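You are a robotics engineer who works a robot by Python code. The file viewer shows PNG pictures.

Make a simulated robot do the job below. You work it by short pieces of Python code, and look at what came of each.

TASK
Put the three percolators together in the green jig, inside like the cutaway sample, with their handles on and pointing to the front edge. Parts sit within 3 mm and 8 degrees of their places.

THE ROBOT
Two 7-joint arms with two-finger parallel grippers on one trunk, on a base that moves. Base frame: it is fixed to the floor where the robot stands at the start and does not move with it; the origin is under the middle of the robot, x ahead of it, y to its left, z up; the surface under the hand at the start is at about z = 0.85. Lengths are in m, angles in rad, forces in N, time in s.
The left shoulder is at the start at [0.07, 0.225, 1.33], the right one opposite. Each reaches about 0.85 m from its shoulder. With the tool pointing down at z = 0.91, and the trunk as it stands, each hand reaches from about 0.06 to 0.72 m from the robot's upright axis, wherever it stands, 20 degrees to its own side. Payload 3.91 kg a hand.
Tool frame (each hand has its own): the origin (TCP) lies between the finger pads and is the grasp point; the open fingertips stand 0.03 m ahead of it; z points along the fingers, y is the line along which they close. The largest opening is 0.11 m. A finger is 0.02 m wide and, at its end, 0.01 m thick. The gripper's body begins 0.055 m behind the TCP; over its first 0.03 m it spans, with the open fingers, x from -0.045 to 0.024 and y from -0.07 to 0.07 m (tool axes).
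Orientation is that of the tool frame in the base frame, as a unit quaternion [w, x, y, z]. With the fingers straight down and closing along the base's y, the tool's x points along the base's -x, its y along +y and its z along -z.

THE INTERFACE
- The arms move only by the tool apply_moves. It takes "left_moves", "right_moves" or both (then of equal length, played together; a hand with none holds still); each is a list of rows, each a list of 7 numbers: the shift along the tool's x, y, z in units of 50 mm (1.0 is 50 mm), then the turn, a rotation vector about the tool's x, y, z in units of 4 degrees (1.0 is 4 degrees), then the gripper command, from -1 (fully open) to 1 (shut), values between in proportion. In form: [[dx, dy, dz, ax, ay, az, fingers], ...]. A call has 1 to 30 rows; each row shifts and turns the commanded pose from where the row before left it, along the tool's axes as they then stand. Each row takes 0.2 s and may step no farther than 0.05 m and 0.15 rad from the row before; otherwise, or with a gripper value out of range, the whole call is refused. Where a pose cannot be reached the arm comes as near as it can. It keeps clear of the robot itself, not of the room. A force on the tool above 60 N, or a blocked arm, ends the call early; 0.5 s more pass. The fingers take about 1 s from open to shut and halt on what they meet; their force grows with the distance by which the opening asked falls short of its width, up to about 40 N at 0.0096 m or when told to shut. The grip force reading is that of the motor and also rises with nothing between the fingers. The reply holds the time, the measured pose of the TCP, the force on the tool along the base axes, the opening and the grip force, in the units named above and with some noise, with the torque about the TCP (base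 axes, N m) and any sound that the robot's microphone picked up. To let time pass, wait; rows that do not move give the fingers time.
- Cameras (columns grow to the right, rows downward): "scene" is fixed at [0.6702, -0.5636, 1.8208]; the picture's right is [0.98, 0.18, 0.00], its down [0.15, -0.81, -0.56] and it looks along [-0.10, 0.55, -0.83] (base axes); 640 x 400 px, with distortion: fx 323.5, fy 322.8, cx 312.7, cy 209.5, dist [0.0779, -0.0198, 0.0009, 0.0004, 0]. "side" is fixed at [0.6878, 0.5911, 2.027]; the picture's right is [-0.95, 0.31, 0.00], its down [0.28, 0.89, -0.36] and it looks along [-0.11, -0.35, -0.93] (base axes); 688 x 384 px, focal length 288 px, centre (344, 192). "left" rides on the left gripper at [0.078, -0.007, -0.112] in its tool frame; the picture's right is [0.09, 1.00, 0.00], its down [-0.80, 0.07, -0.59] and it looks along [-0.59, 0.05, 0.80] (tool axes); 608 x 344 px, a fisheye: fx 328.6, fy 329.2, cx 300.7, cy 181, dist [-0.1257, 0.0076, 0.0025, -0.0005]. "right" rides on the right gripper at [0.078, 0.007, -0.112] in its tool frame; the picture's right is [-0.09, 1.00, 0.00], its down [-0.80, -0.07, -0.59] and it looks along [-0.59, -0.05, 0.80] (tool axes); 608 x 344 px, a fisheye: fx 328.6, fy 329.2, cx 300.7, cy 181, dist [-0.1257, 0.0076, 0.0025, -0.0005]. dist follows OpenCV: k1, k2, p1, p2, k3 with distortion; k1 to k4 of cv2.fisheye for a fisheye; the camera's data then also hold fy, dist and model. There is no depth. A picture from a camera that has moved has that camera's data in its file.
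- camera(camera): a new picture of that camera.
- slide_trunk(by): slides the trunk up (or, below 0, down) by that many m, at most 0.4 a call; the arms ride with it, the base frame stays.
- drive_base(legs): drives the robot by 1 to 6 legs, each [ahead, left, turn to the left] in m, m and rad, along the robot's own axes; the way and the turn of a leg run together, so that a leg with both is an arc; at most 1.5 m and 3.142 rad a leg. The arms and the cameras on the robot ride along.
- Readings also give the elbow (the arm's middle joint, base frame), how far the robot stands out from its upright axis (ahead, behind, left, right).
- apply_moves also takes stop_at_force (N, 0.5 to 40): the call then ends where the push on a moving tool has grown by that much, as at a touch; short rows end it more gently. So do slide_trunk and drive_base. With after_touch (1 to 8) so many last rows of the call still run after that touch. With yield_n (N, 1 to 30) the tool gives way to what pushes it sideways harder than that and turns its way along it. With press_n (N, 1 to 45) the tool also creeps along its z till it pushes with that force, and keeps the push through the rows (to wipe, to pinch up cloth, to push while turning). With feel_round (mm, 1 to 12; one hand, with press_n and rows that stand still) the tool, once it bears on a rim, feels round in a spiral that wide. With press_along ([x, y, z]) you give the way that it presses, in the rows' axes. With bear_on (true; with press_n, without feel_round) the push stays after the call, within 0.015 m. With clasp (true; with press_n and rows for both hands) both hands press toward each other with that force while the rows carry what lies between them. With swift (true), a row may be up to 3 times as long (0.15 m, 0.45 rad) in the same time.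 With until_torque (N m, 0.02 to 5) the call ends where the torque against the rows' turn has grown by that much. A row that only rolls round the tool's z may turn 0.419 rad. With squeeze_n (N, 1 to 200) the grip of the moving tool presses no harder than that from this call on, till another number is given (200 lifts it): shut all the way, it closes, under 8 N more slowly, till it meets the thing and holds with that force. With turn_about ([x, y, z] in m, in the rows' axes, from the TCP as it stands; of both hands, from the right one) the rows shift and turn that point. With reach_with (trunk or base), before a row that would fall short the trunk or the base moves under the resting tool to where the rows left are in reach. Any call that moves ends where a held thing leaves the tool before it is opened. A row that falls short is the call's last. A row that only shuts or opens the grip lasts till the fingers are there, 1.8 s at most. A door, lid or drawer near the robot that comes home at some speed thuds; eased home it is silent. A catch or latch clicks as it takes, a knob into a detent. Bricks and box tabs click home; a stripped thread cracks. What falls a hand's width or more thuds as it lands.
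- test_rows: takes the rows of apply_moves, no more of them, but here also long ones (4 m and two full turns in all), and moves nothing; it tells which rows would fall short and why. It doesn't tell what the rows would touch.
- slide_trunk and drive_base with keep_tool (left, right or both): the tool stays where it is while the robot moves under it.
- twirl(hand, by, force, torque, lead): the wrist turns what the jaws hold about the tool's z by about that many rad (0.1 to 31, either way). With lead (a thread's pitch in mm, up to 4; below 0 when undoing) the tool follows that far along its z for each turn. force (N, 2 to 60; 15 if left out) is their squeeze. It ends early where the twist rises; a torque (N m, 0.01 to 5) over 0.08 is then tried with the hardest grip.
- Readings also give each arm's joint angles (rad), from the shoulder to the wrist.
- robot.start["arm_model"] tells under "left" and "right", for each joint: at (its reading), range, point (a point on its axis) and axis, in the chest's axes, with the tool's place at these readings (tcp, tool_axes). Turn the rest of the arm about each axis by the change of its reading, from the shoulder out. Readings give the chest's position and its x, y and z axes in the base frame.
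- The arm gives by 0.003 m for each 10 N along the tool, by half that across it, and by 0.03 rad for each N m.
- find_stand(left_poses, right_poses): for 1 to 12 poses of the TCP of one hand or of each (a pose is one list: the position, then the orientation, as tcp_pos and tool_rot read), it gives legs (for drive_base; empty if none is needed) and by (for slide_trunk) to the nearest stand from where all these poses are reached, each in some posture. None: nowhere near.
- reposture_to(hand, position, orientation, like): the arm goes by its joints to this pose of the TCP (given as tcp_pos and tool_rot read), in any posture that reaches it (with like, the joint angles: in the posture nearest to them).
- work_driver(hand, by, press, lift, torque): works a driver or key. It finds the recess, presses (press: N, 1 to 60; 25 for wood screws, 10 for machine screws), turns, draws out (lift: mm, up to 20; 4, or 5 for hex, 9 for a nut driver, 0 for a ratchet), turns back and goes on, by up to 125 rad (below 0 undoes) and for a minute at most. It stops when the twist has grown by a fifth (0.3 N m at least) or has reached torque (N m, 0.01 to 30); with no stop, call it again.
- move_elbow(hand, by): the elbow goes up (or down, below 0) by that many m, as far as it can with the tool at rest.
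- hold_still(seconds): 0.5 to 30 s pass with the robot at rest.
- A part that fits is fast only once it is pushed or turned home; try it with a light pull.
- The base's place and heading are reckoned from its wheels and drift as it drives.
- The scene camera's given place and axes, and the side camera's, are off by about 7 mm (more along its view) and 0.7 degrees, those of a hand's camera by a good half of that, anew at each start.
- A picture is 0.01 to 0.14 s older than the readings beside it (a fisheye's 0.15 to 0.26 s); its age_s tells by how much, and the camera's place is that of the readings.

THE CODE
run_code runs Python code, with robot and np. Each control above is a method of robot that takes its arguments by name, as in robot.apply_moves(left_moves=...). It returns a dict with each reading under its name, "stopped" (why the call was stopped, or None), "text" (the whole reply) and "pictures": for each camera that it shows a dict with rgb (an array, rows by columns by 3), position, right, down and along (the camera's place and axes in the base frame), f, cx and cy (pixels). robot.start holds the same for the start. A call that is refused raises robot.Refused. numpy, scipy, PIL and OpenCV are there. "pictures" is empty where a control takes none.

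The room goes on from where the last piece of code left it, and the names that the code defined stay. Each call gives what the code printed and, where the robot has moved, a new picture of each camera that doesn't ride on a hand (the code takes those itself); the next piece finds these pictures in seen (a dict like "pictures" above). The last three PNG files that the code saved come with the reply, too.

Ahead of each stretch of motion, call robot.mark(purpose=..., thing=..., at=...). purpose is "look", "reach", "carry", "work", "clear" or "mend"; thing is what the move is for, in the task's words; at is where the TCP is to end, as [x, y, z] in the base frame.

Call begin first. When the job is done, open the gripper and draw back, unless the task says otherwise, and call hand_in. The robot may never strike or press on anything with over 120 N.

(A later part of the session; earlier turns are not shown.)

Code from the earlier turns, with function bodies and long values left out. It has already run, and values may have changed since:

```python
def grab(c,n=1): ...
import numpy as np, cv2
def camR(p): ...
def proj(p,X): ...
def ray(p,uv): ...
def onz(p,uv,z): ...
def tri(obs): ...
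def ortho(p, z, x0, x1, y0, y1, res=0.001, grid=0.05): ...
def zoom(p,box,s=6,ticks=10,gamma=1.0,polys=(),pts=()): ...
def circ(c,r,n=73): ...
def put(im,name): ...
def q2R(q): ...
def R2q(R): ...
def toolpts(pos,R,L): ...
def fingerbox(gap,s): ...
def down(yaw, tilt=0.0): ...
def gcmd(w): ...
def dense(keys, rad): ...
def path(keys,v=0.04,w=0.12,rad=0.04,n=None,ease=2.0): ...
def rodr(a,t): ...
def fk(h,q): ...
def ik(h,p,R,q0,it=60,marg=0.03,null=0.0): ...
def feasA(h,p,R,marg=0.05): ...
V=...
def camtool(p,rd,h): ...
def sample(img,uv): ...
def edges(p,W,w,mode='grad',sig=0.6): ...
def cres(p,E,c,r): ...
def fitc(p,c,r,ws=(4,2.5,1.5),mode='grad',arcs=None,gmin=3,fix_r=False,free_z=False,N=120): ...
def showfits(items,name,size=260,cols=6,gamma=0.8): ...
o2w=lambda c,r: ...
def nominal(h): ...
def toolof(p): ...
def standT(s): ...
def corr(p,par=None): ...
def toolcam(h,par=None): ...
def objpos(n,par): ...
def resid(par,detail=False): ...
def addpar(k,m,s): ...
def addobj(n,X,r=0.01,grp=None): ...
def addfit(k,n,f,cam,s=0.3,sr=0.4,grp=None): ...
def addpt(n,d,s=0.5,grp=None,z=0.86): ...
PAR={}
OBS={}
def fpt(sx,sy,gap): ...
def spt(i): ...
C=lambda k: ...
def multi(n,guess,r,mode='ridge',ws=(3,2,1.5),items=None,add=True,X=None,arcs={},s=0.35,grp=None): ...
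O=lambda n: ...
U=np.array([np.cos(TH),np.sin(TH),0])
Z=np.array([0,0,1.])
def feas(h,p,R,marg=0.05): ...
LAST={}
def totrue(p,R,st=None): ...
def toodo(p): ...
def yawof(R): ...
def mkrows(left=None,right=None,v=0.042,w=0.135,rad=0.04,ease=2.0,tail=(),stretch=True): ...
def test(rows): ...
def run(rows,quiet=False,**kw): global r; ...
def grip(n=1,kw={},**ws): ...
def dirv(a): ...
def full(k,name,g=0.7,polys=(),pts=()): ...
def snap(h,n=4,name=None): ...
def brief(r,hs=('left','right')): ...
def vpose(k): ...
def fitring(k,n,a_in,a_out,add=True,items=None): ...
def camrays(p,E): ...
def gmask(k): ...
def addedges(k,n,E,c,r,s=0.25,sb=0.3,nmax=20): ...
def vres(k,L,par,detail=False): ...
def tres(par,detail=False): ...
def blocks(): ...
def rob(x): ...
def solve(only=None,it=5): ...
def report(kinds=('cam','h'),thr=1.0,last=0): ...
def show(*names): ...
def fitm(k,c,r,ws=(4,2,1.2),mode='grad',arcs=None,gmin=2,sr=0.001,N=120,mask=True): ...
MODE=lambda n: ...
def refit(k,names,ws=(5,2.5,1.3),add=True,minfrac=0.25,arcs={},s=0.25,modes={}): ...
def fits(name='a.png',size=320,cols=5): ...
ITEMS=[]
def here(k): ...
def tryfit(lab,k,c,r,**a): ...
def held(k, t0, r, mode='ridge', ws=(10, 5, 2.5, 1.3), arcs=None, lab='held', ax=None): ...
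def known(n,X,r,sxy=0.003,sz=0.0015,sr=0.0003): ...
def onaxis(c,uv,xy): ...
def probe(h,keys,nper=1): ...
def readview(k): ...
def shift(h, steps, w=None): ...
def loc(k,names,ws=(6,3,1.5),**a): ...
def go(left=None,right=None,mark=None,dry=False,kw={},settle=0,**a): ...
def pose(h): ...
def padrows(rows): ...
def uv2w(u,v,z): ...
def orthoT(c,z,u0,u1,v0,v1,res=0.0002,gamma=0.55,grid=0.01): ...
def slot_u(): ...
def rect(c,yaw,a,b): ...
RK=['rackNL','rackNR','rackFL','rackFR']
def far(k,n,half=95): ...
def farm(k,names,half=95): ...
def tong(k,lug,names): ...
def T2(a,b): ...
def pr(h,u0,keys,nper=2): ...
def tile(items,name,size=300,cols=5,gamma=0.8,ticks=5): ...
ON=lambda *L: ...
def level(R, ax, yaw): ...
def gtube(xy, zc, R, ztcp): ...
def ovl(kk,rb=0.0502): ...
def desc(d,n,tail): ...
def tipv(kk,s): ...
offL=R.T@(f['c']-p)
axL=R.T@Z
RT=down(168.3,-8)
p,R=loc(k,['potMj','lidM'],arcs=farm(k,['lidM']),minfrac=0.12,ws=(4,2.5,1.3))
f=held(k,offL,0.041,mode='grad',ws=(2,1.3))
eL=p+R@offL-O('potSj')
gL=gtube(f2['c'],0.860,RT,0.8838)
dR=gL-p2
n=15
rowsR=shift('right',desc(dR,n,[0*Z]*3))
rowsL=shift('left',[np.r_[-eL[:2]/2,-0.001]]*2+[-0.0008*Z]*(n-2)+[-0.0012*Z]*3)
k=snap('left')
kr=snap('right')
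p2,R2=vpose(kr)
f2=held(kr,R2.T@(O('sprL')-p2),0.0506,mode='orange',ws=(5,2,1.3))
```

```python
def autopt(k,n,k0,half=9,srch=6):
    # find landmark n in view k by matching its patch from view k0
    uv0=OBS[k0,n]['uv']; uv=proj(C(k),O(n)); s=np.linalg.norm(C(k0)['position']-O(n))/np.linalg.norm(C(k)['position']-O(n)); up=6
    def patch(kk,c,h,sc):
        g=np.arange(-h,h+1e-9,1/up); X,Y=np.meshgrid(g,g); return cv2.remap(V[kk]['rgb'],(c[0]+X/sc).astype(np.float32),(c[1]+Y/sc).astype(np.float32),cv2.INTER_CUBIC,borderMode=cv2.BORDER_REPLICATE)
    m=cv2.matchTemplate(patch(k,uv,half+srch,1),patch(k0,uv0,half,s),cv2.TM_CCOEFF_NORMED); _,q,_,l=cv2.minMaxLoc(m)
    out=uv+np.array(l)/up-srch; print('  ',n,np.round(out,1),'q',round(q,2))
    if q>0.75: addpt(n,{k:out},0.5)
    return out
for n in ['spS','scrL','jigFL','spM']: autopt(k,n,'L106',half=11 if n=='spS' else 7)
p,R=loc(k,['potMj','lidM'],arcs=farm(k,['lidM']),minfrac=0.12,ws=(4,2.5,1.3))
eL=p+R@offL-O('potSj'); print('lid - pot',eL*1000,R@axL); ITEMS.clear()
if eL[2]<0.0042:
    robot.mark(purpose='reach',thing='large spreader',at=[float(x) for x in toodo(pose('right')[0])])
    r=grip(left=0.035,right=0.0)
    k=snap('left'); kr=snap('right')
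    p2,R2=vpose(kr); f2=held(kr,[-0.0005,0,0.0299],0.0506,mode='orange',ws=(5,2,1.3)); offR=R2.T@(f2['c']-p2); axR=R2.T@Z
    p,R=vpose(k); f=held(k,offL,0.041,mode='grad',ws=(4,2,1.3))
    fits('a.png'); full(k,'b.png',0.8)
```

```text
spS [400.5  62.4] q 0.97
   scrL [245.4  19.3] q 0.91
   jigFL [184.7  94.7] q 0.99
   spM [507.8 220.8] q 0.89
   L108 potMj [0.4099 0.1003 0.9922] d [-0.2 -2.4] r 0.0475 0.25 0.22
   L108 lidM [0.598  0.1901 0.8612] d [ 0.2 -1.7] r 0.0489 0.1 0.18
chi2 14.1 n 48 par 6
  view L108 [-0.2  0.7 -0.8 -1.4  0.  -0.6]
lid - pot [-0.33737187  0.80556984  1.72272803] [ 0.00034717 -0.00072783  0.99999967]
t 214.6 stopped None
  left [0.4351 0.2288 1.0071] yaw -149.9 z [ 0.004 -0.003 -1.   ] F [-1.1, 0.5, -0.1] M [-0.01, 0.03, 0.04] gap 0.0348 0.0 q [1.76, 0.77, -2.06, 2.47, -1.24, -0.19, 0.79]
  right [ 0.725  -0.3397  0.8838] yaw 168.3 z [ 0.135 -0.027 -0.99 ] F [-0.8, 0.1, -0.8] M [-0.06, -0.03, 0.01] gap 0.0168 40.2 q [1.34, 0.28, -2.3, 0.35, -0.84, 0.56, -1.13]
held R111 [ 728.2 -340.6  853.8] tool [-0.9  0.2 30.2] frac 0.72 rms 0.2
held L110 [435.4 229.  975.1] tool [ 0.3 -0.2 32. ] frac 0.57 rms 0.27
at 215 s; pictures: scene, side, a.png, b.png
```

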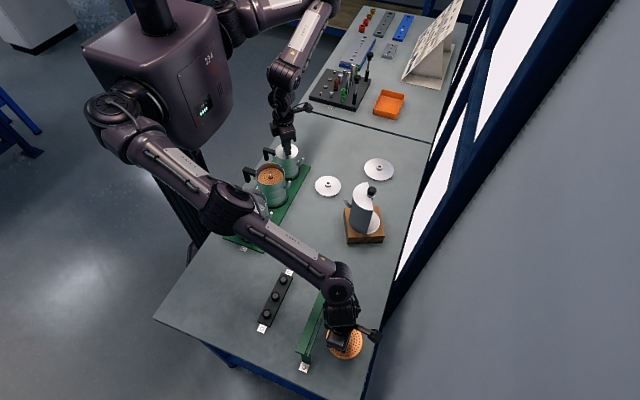

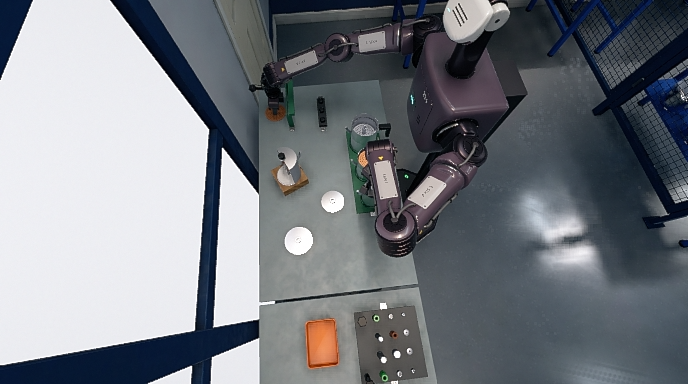

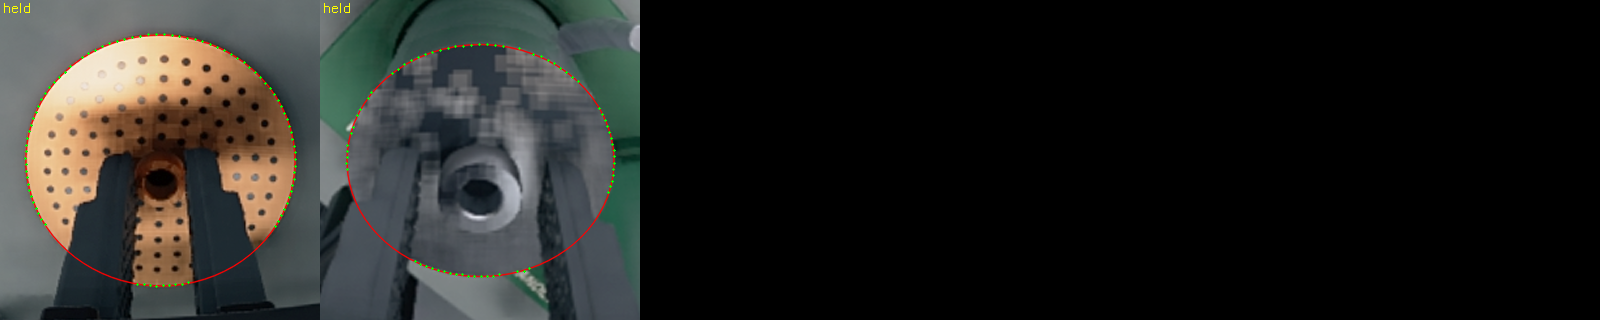

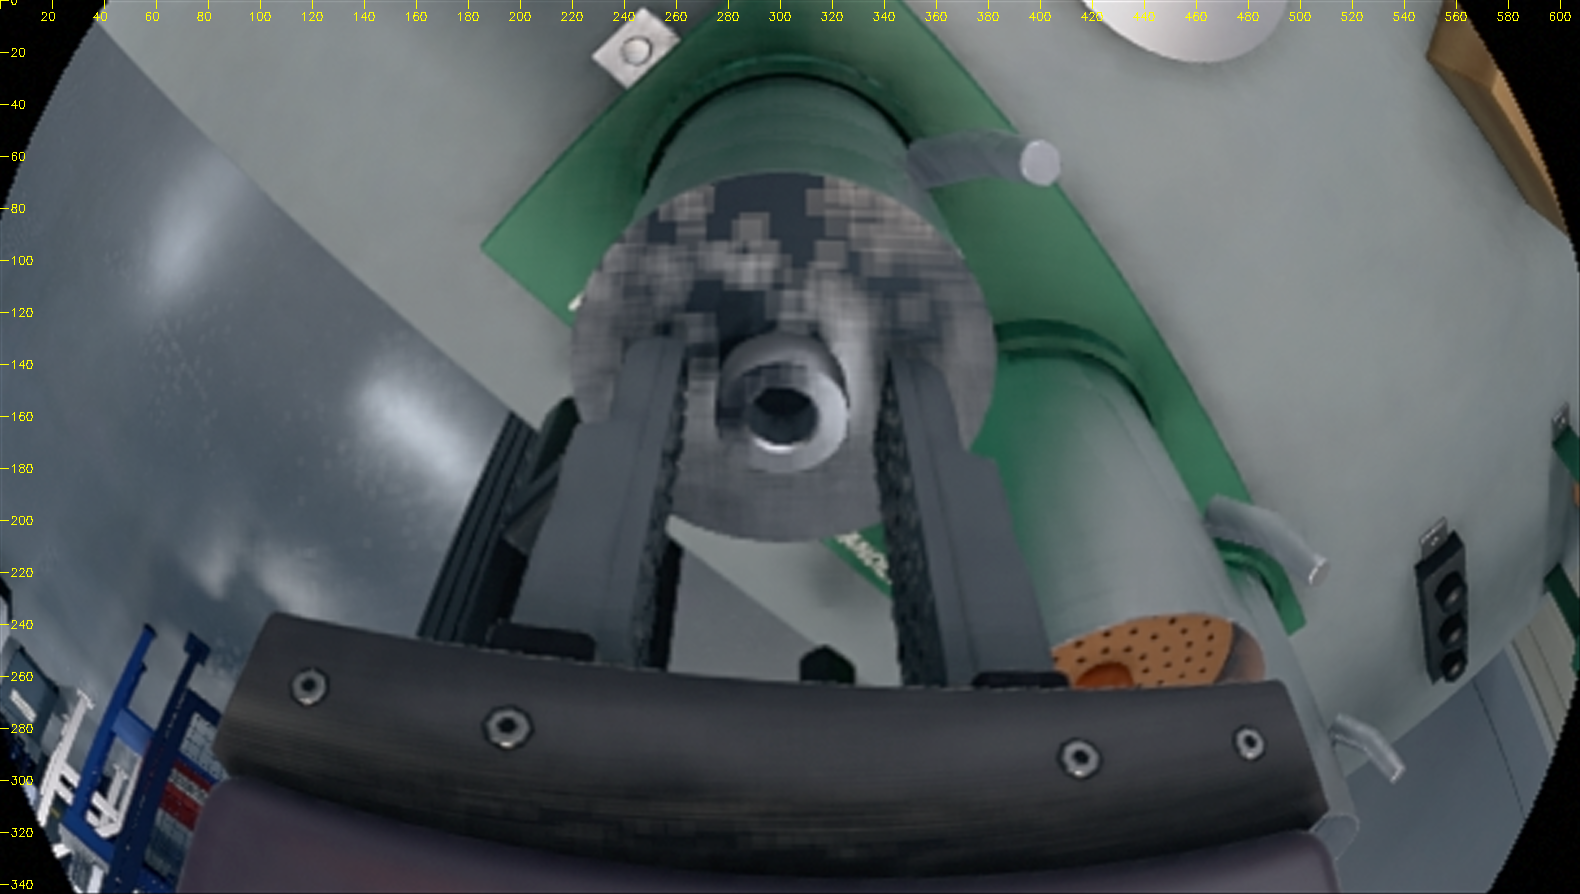

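```python
pl,Rl=pose('left'); pr_,Rr=pose('right')
RP=level(Rr,axR,82); hov=np.r_[O('potLj')[:2],1.022]-RP@offR
hl=np.r_[O('lidM')[:2],0.925]; RL=down(-135)
r=go(left=[(pl+0.04*Z+0.005*U,Rl,0.035),(hl+np.array([-0.01,0,0.115]),RL),(hl,RL)],
     right=[(pr_+0.17*Z,Rr,0.0),(uv2w(0.52,-0.04,1.085),level(Rr,axR,110)),(hov+0.028*Z,RP),(hov,RP)],
     mark=('carry','large spreader','right'),rad={'left':[0.02,0.06],'right':[0.045,0.1,0.022]},settle=2)
k=snap('left'); kr=snap('right')
full(k,'a.png',0.8,polys=[circ(O(n),PAR['obj',n][3]) for n in ['lidM','lidL']])
full(kr,'b.png',0.8,polys=[circ(O(n),PAR['obj',n][3]) for n in ['potSj','potMj','potLj']])
```

```text
rows 20 every row is in reach
t 219.3 stopped None
  left [0.598  0.1933 0.9244] yaw -135.1 z [ 0.005  0.006 -1.   ] F [0.6, 0.4, -0.1] M [0.0, 0.02, 0.0] gap 0.0348 0.0 q [1.62, 0.58, -2.11, 1.78, -1.06, -0.07, 0.59]
  right [ 0.3829 -0.0368  1.0524] yaw 82.0 z [-0.019 -0.141 -0.99 ] F [-0.1, -0.1, -1.2] M [0.01, -0.02, -0.01] gap 0.0168 40.2 q [2.05, 0.4, -2.06, 2.46, -1.19, 0.12, 1.9]
at 219 s; pictures: scene, side, a.png, b.png
```

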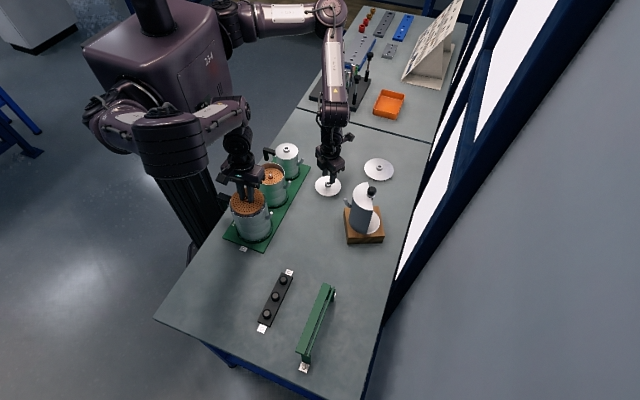

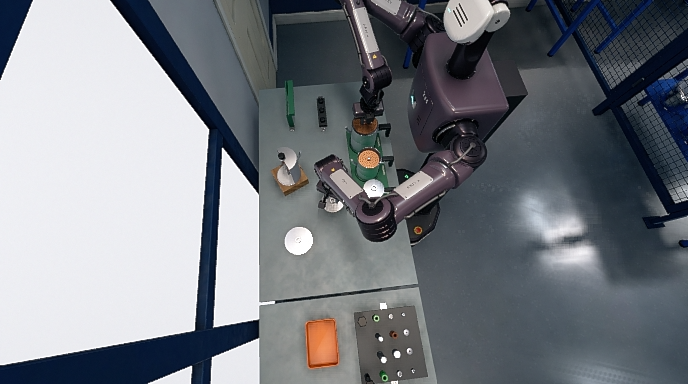

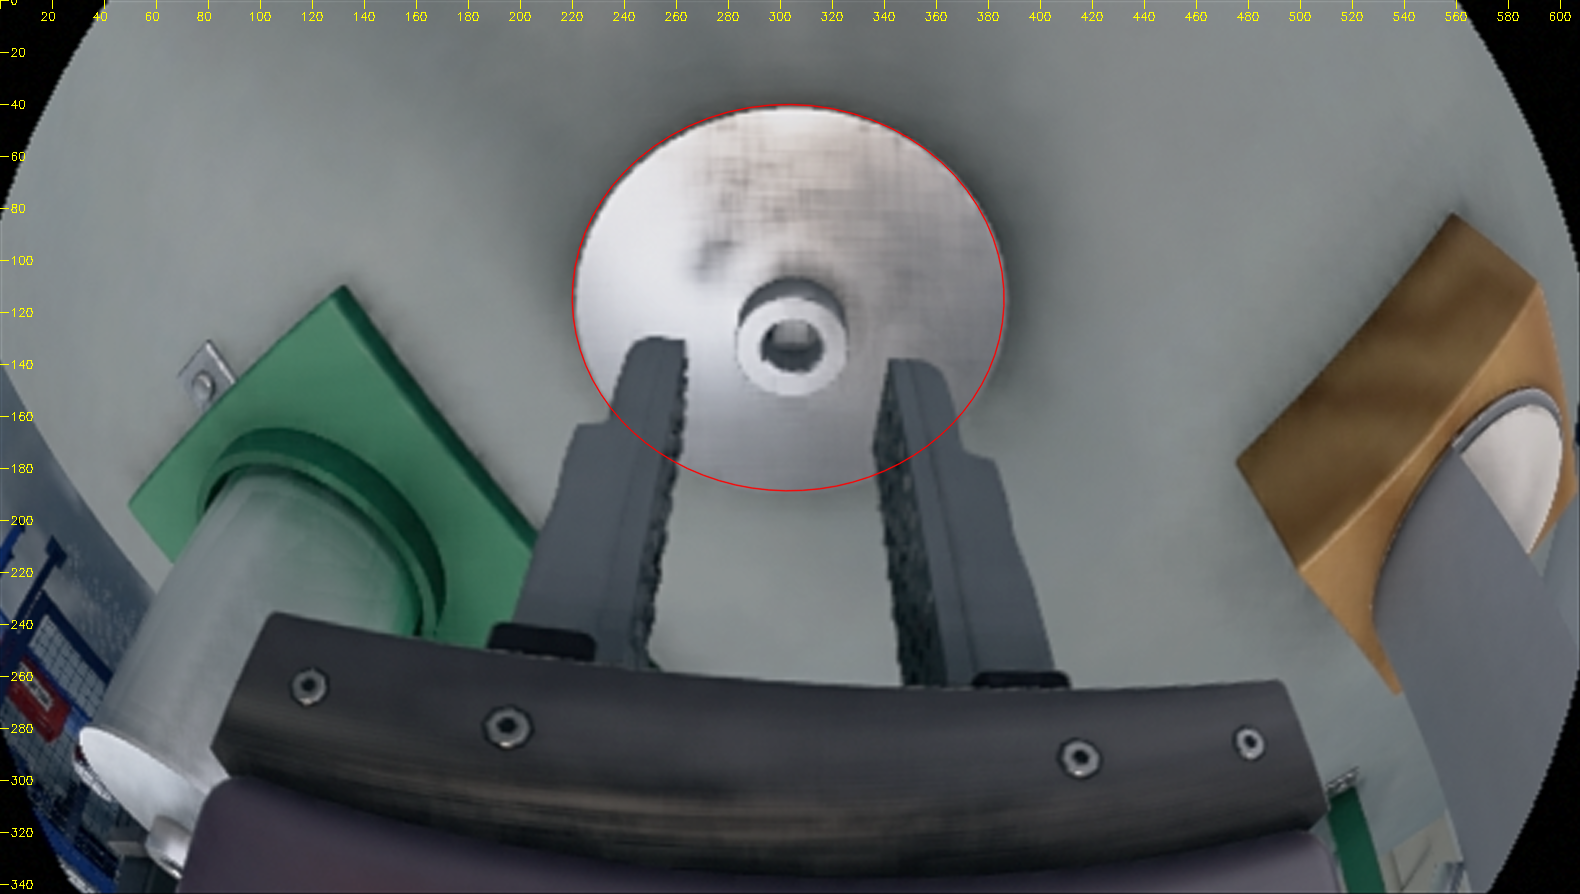

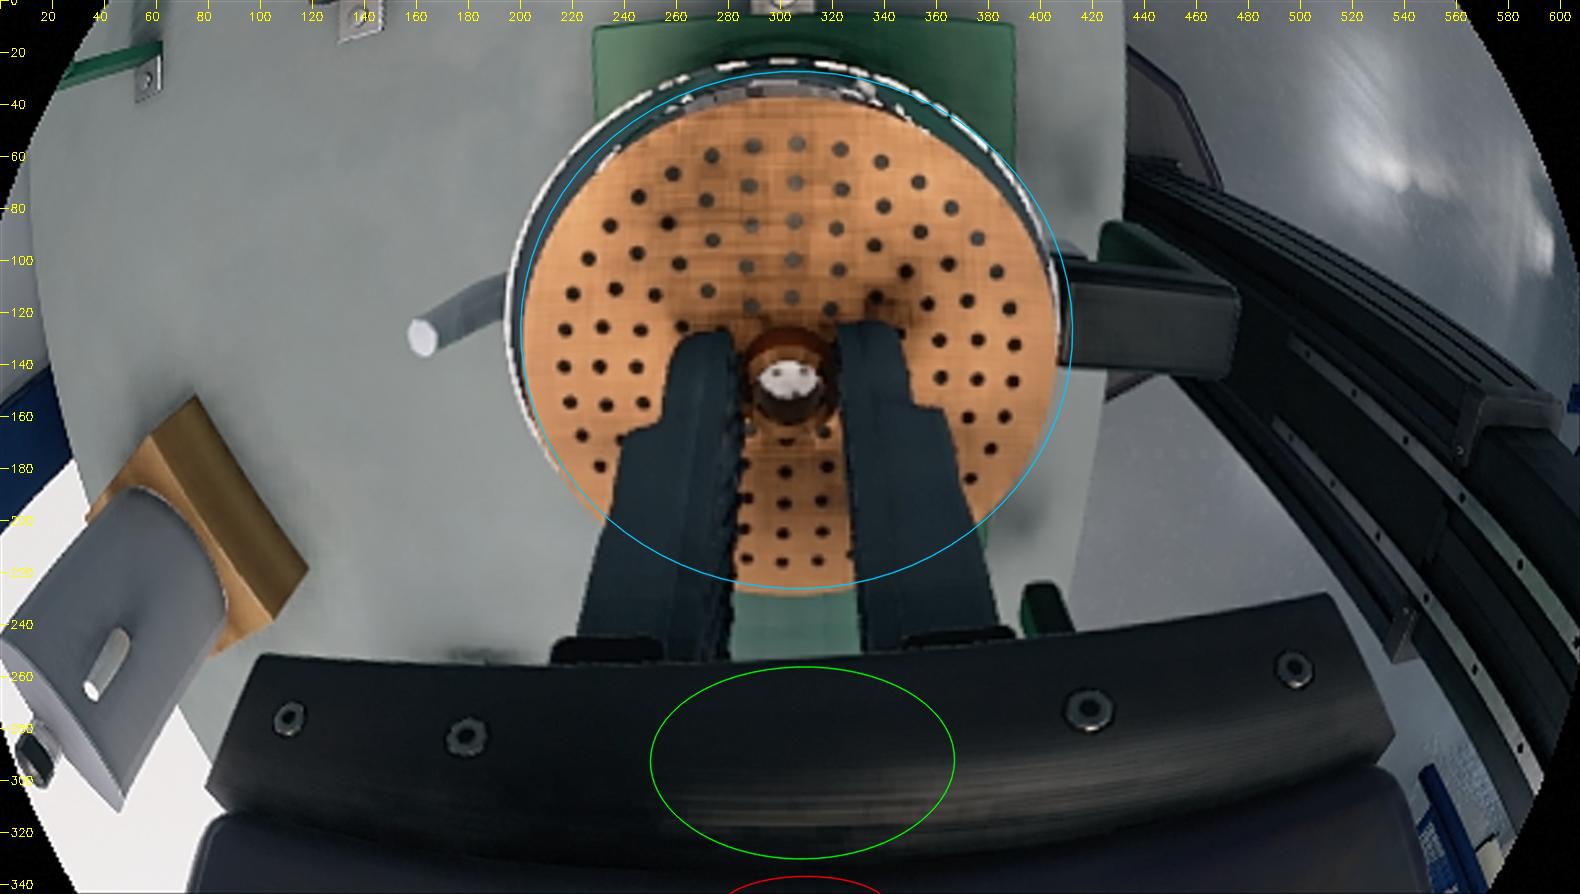

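```python
ITEMS.clear()
aL={'potLj':[(170,390)]}
p,R=loc(kr,['potLj'],arcs=aL,minfrac=0.12,ws=(6,3,1.3))
f=held(kr,offR,0.0506,mode='orange',ws=(2,1.3))
eR=(f['c']-O('potLj')); print('spreader - pot',eR*1000,(p+R@offR-O('potLj'))*1000,R@axR)
print([(n,np.round(proj(C(kr),O(n)),1)) for n in ['jigFR','jigBR']]); kSL=kr
pl,Rl=vpose(k); fl=held(k,Rl.T@(O('lidM')-pl),0.049,mode='bright',ws=(4,2.5,1.3))
g=tryfit('hubtop',k,np.r_[fl['c'][:2],fl['c'][2]+0.0142],0.0116,mode='grad',ws=(3,1.3),sr=0.002)
print('hub base',onaxis(C(k),(304.5,106.3),fl['c'][:2]+0.0117*Rl[:2,0])-fl['c'][2])
fits('a.png')
tile([(kr,(163,129),12),(kr,(229,11),8),(kr,(389,9),8),(kr,(57,30),8),(kr,(137,6),8),('L87',(428,150),12),('L89',(466,240),12),('L90',proj(C('L90'),[0.455,-0.058,1.004]),14),('R99',(206,201),10),('L98',(580,243),8),('L100',(591,265),8),('L106',(533,287),8)],'b.png',size=266,cols=6,gamma=1)
```

```text
R113 potLj [ 0.3834 -0.042   1.0122] d [ 2.5 -2.9] r 0.0552 0.18 0.57
chi2 23.9 n 20 par 6
  view R113 [-2.4  2.3  0.8 -1.5 -1.2 -0.6]
held R113 [ 379.6  -37.3 1022.9] tool [-1.2  0.3 30.5] frac 0.71 rms 0.14
spreader - pot [-1.25158102  1.77195276 10.66498237] [-1.20575768  1.51762825 10.97160685] [0.00253578 0.00240361 0.9999939 ]
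[('jigFR', array([390.9,   9.6])), ('jigBR', array([228.5,  11.4]))]
held L112 [597.9 190.6 860.9] tool [-2.5  1.9 63.5] frac 0.75 rms 0.17
hubtop [598.  190.6 875.1] r 11.54 rms 0.3 frac 0.95 tool [-2.3  1.9 49.3]
hub base 0.0032833774734651877
at 219 s; pictures: a.png, b.png
```

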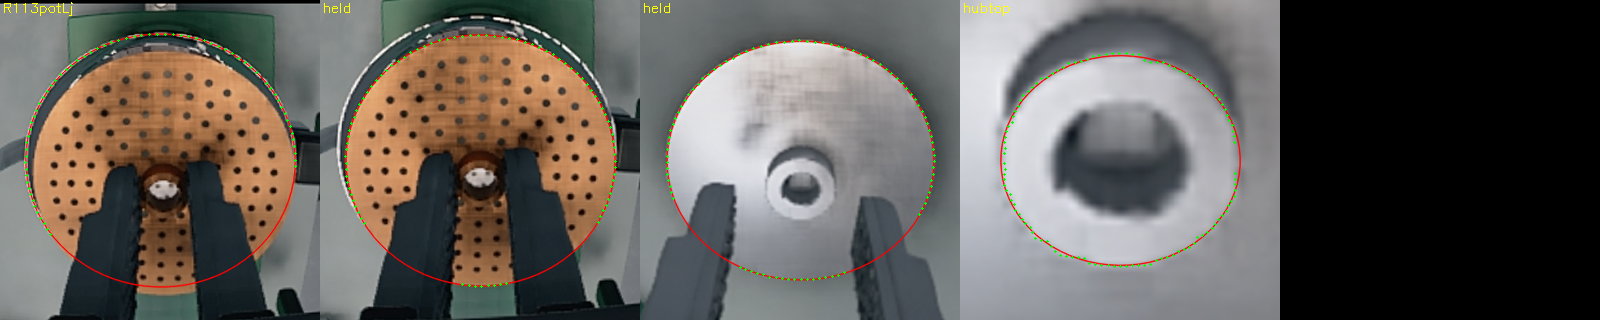

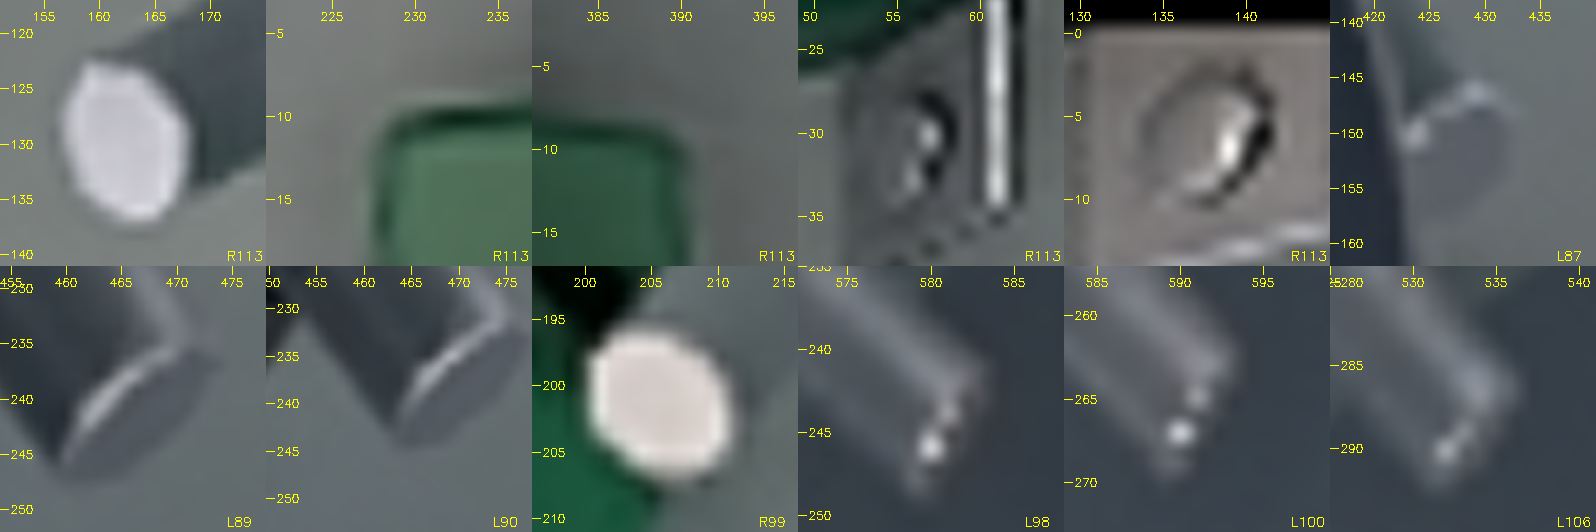

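```python
addpt('spL',{kSL:(162.4,129.9),'L87':(427.5,151.5),'L89':(466.3,241.5),'L90':(470.0,238.0),'L98':(581.0,244.8),'L100':(591.0,265.8)},0.6)
solve(only=ON(('obj','spL'))); show('spL')
stL=O('potLj')[:2]+np.array([0,-0.0002])
dR=np.r_[stL-f['c'][:2],0]; dL=fl['c']+0.0318*Z-pl; print(dR,dL)
p,R=pose('right'); fin=p+dR-0.031*Z
robot.mark(purpose='carry',thing='large spreader',at=[float(x) for x in toodo(fin)])
r=run({'left':shift('left',desc(dL,4,[0*Z]*2),0.034),'right':shift('right',desc(dR-0.012*Z,4,[0*Z]*2))})
kr=snap('right'); k=snap('left'); ITEMS.clear()
autopt(kr,'spL',kSL)
p,R=loc(kr,['potLj'],minfrac=0.12,ws=(4,2.5,1.3))
f=held(kr,offR,0.0506,mode='orange',ws=(2,1.3)); eR=f['c']-np.r_[stL,1.006]; print('spreader - stem',eR*1000)
if np.linalg.norm(eR[:2])<0.0016:
    r=run({'right':shift('right',[np.r_[-0.7*eR[:2],-0.002]]+[-0.004*Z]*3+[-0.002*Z]*5)},stop_at_force=3)
    kr=snap('right'); ITEMS.clear()
    p,R=loc(kr,['potLj'],minfrac=0.12,ws=(4,2.5,1.3))
    f=held(kr,offR,0.0506,mode='orange',ws=(2,1.3))
    print('spreader',f['c'],'- pot',(f['c']-O('potLj'))*1000,(p+R@offR-O('potLj'))*1000,R@axR)
full(kr,'b.png',0.7,polys=[circ(O('potLj'),0.0556),circ(np.r_[O('potLj')[:2],0.992],0.0506)])
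pl,Rl=vpose(k); fl=held(k,[0,0,0.032],0.049,mode='bright',ws=(5,2.5,1.3))
```

```text
chi2 52.6 n 204 par 4
spL [ 458.3  -57.  1004.1   10. ] +- [ 0.2  0.2  0.3 50. ]
[ 0.00125158 -0.00197195  0.        ] [-0.00011927 -0.00274422 -0.03170156]
t 220.5 stopped None
  left [0.5976 0.1905 0.8921] yaw -135.1 z [ 0.003  0.005 -1.   ] F [0.0, -0.1, 0.1] M [0.03, 0.01, -0.01] gap 0.0348 0.0 q [1.53, 0.53, -2.14, 1.69, -0.99, -0.11, 0.55]
  right [ 0.3842 -0.039   1.0401] yaw 82.0 z [-0.02 -0.14 -0.99] F [0.5, -0.1, -0.7] M [-0.03, -0.02, 0.01] gap 0.0168 40.0 q [2.0, 0.38, -2.11, 2.43, -1.17, 0.04, 1.88]
   spL [159.9 142.9] q 0.99
   R114 potLj [ 0.3817 -0.0404  1.0122] d [ 0.9 -1.3] r 0.0554 0.2 0.7
chi2 5.1 n 22 par 6
  view R114 [-0.8  1.1  0.3 -0.8 -0.8 -0. ]
held R114 [ 382.5  -40.9 1010.2] tool [-1.1  0.3 30.3] frac 0.71 rms 0.11
spreader - stem [ 1.68835272 -1.58645428  4.18821727]
held L115 [597.9 190.8 861.4] tool [ 0.3 -0.  30.7] frac 0.54 rms 0.15
at 221 s; pictures: scene, side, b.png
```

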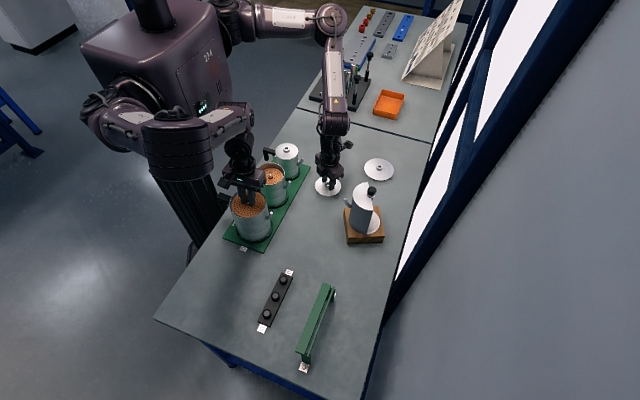

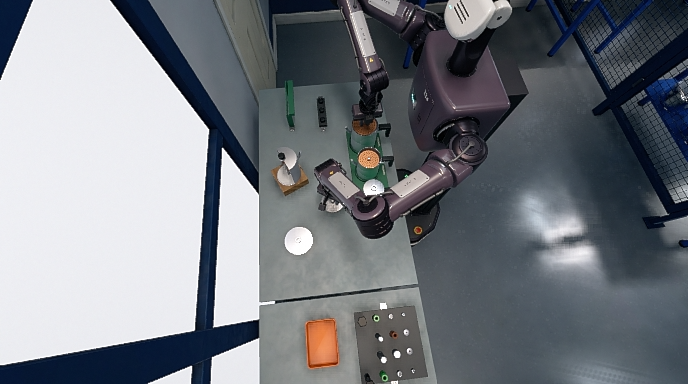

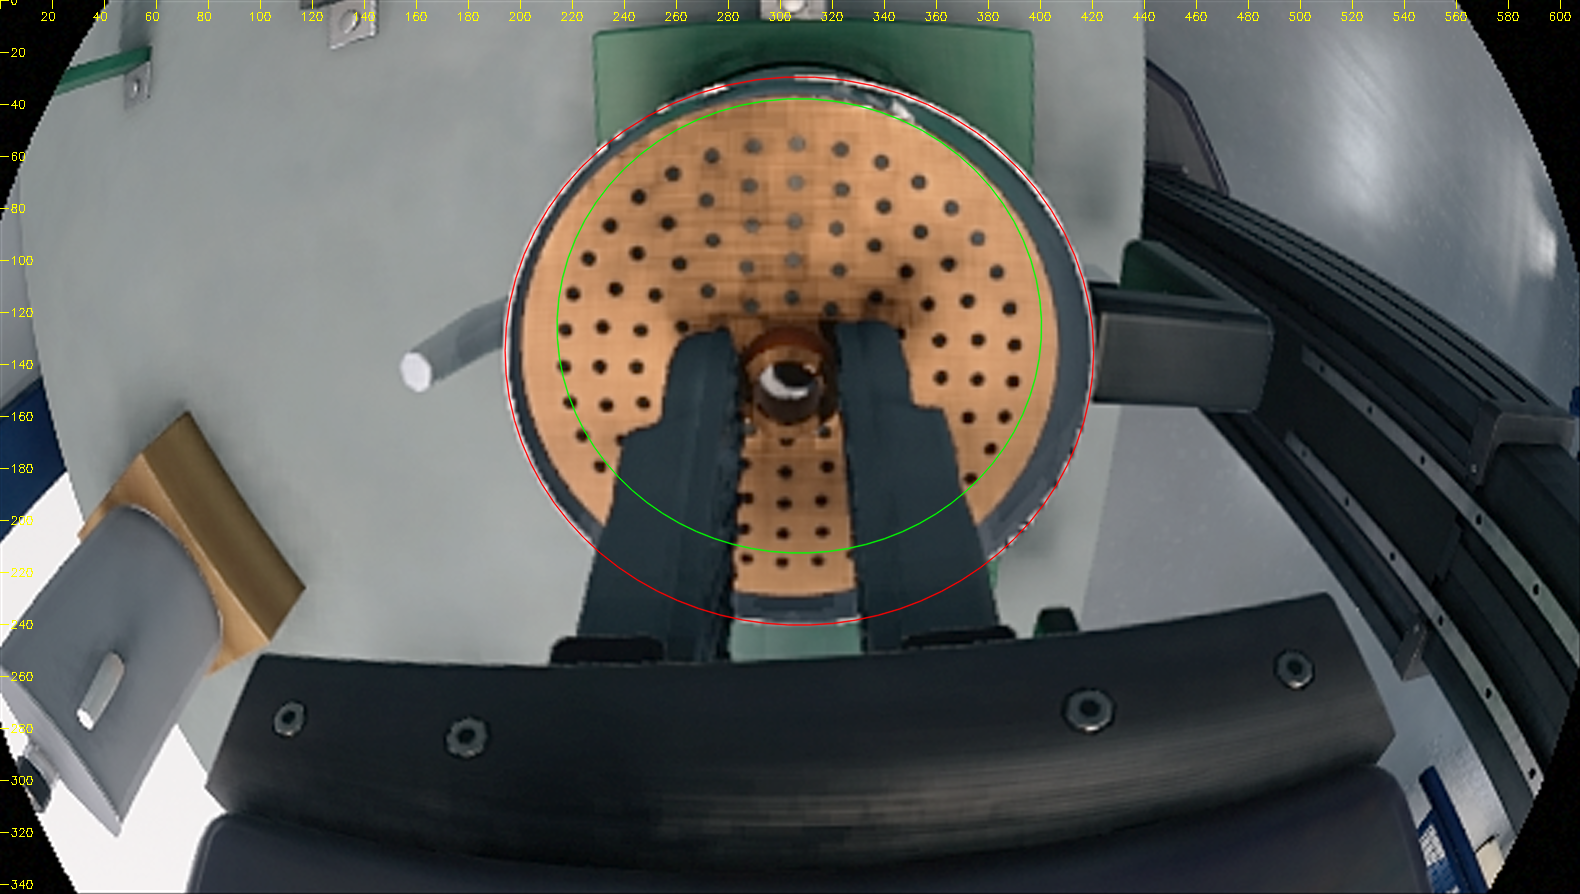

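```python
r=run({'right':shift('right',[np.r_[-0.65*eR[:2],-0.0005],0*Z,0*Z])})
kr=snap('right'); ITEMS.clear(); autopt(kr,'spL',kSL)
p,R=loc(kr,['potLj'],minfrac=0.12,ws=(4,2.5,1.3))
f=held(kr,offR,0.0506,mode='orange',ws=(2,1.3)); eR=f['c']-np.r_[stL,1.006]; print('spreader - stem',eR*1000)
if np.linalg.norm(eR[:2])<0.0015:
    r=run({'right':shift('right',[np.r_[-0.5*eR[:2],-0.002]]+[-0.004*Z]*3+[-0.002*Z]*5)},stop_at_force=3)
    kr=snap('right'); ITEMS.clear()
    p,R=loc(kr,['potLj'],minfrac=0.12,ws=(4,2.5,1.3))
    f=held(kr,offR,0.0506,mode='orange',ws=(2,1.3))
    print('spreader',f['c'],'- pot',(f['c']-O('potLj'))*1000,(p+R@offR-O('potLj'))*1000,R@axR)
full(kr,'b.png',0.7,polys=[circ(O('potLj'),0.0556),circ(np.r_[O('potLj')[:2],0.992],0.0506)])
```

```text
t 221.2 stopped None
  right [ 0.3827 -0.037   1.0399] yaw 82.0 z [-0.02 -0.14 -0.99] F [0.1, -0.4, 0.4] M [0.0, 0.02, -0.02] gap 0.0168 40.0 q [2.0, 0.38, -2.1, 2.43, -1.18, 0.04, 1.88]
   spL [157.6 141.6] q 0.98
   R116 potLj [ 0.381  -0.0395  1.0122] d [ 0.2 -0.4] r 0.0555 0.19 0.67
chi2 1.8 n 22 par 6
  view R116 [-0.2  0.3 -0.1 -0.1 -0.2 -0.3]
held R116 [ 381.6  -39.8 1009.6] tool [-1.1  0.3 30.4] frac 0.71 rms 0.11
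spreader - stem [ 0.79839792 -0.5089365   3.58351593]
t 223.2 stopped stopped in row 7 (right hand): the force on the tool changed by as much as was asked; the commanded pose now lies on the row's line, as far along as the tool got
  right [ 0.3811 -0.0372  1.0228] yaw 82.0 z [-0.021 -0.139 -0.99 ] F [0.3, -0.1, -0.7] M [0.0, 0.01, 0.0] gap 0.0168 39.7 q [1.95, 0.36, -2.14, 2.41, -1.16, -0.02, 1.87]
  > stopped in row 7 (right hand): the force on the tool changed by as much as was asked; the commanded pose now lies on the row's line, as far along as the tool got
   R117 potLj [ 0.38   -0.0396  1.0122] d [-0.8 -0.5] r 0.0555 0.18 0.61
chi2 2.9 n 20 par 6
  view R117 [ 0.8  0.4  0.1 -0.2  0.3  0.1]
held R117 [381.1 -39.8 992.7] tool [-1.2  0.4 30.4] frac 0.71 rms 0.11
spreader [ 0.3811328  -0.03976658  0.99265535] - pot [  0.31069974  -0.67047602 -19.58746426] [  0.41356636  -0.97384852 -19.34385921] [0.0025125  0.00242827 0.9999939 ]
at 223 s; pictures: scene, side, b.png
```

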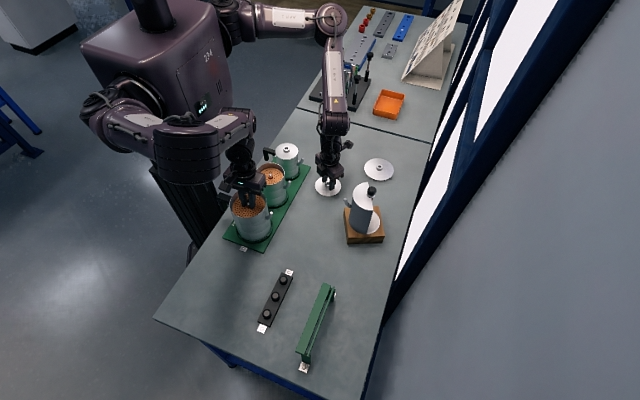

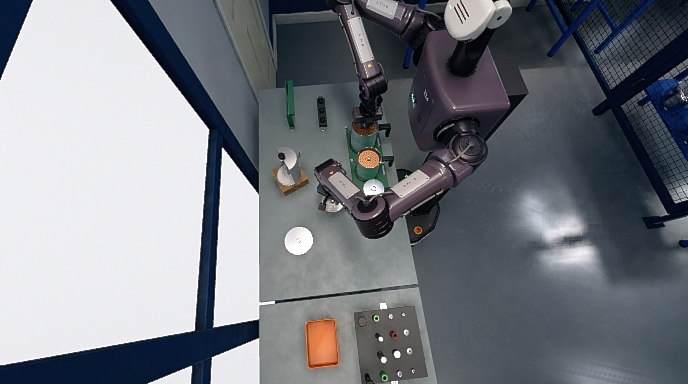

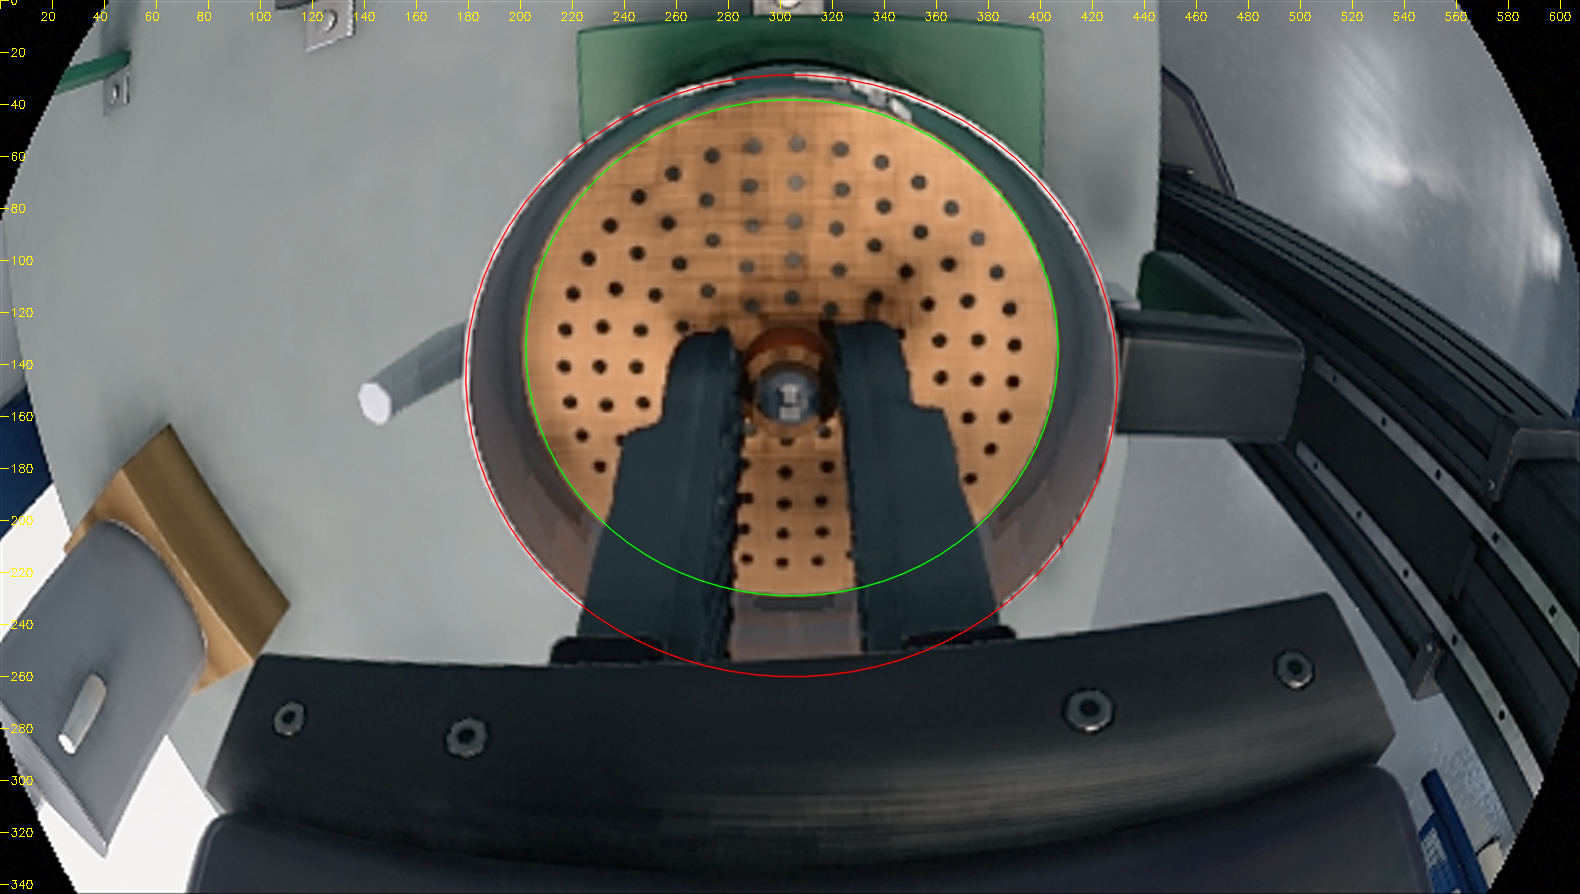

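```python
robot.mark(purpose='reach',thing='medium lid',at=[float(x) for x in toodo(pose('left')[0])])
r=run({'left':shift('left',[0.0005*Z,0*Z],0.0),'right':shift('right',[0*Z,0*Z],0.028)})
k=snap('left'); ITEMS.clear(); p,R=vpose(k)
f=held(k,[0.0003,0,0.0313],0.049,mode='bright',ws=(4,2.5,1.3)); offL=R.T@(f['c']-p); axL=R.T@Z; kg=k
pl,Rl=pose('left'); pr_,Rr=pose('right')
RP=level(Rl,axL,-135); hov=np.r_[O('potMj')[:2],0.992+0.0075+0.007]-RP@offL
RK_=down(125); hk=np.r_[O('knob1')[:2],0.935]; show('knob1','knob2','knob3')
rows=go(left=[(pl+0.155*Z-0.01*U,Rl,0.0),(hov+0.02*Z,RP),(hov,RP)],
     right=[(pr_+0.052*Z,Rr,0.028),(hk+np.array([-0.01,0.01,0.125]),RK_,0.038),(hk,RK_,0.038)],
     rad={'left':[0.07,0.018],'right':[0.022,0.06]},settle=2,dry=True)
if LAST['left_finger_gap']>0.02:
    robot.mark(purpose='carry',thing='medium lid',at=[float(x) for x in toodo(hov-0.013*Z)])
    r=run(rows)
    k=snap('left'); kr=snap('right')
    full(k,'a.png',0.8,polys=[circ(O(n),PAR['obj',n][3]) for n in ['potSj','potMj','potLj']],pts=[O(n) for n in ['spS','spM','spL']])
    full(kr,'b.png',0.6,pts=[O(n) for n in ['knob1','knob2','knob3']+RK])
```

```text
t 224.1 stopped None
  left [0.5979 0.1903 0.8925] yaw -135.1 z [ 0.003  0.005 -1.   ] F [-0.3, 0.3, -1.2] M [-0.02, 0.03, 0.01] gap 0.0226 39.7 q [1.53, 0.53, -2.14, 1.69, -0.99, -0.1, 0.55]
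  right [ 0.3813 -0.0374  1.0224] yaw 82.0 z [-0.021 -0.14  -0.99 ] F [-0.1, -0.6, 0.1] M [0.02, 0.01, 0.01] gap 0.0275 0.1 q [1.95, 0.36, -2.14, 2.41, -1.16, -0.02, 1.87]
held L118 [598.1 190.5 860.4] tool [-0.  0. 32.] frac 0.62 rms 0.18
knob1 [ 523.3 -210.4  884.7   10. ] +- [ 0.6  0.5  1.2 50. ]
knob2 [ 511.  -264.4  882.8   10. ] +- [ 0.5  0.4  0.9 50. ]
knob3 [ 500.1 -317.5  883.4   10. ] +- [ 0.5  0.5  0.9 50. ]
rows 14 every row is in reach
t 227.8 stopped None
  left [0.409  0.1022 1.0405] yaw -135.1 z [ 0.003  0.006 -1.   ] F [0.9, 0.7, -1.2] M [0.0, 0.01, -0.01] gap 0.0226 40.1 q [1.86, 0.23, -1.89, 2.28, -1.2, 0.05, 1.44]
  right [ 0.5245 -0.2094  0.936 ] yaw 124.8 z [ 0.001  0.004 -1.   ] F [-0.2, -0.5, -0.5] M [0.01, -0.01, 0.01] gap 0.0377 0.0 q [1.68, 0.88, -2.15, 1.79, -1.07, -0.04, 0.08]
at 228 s; pictures: scene, side, a.png, b.png
```

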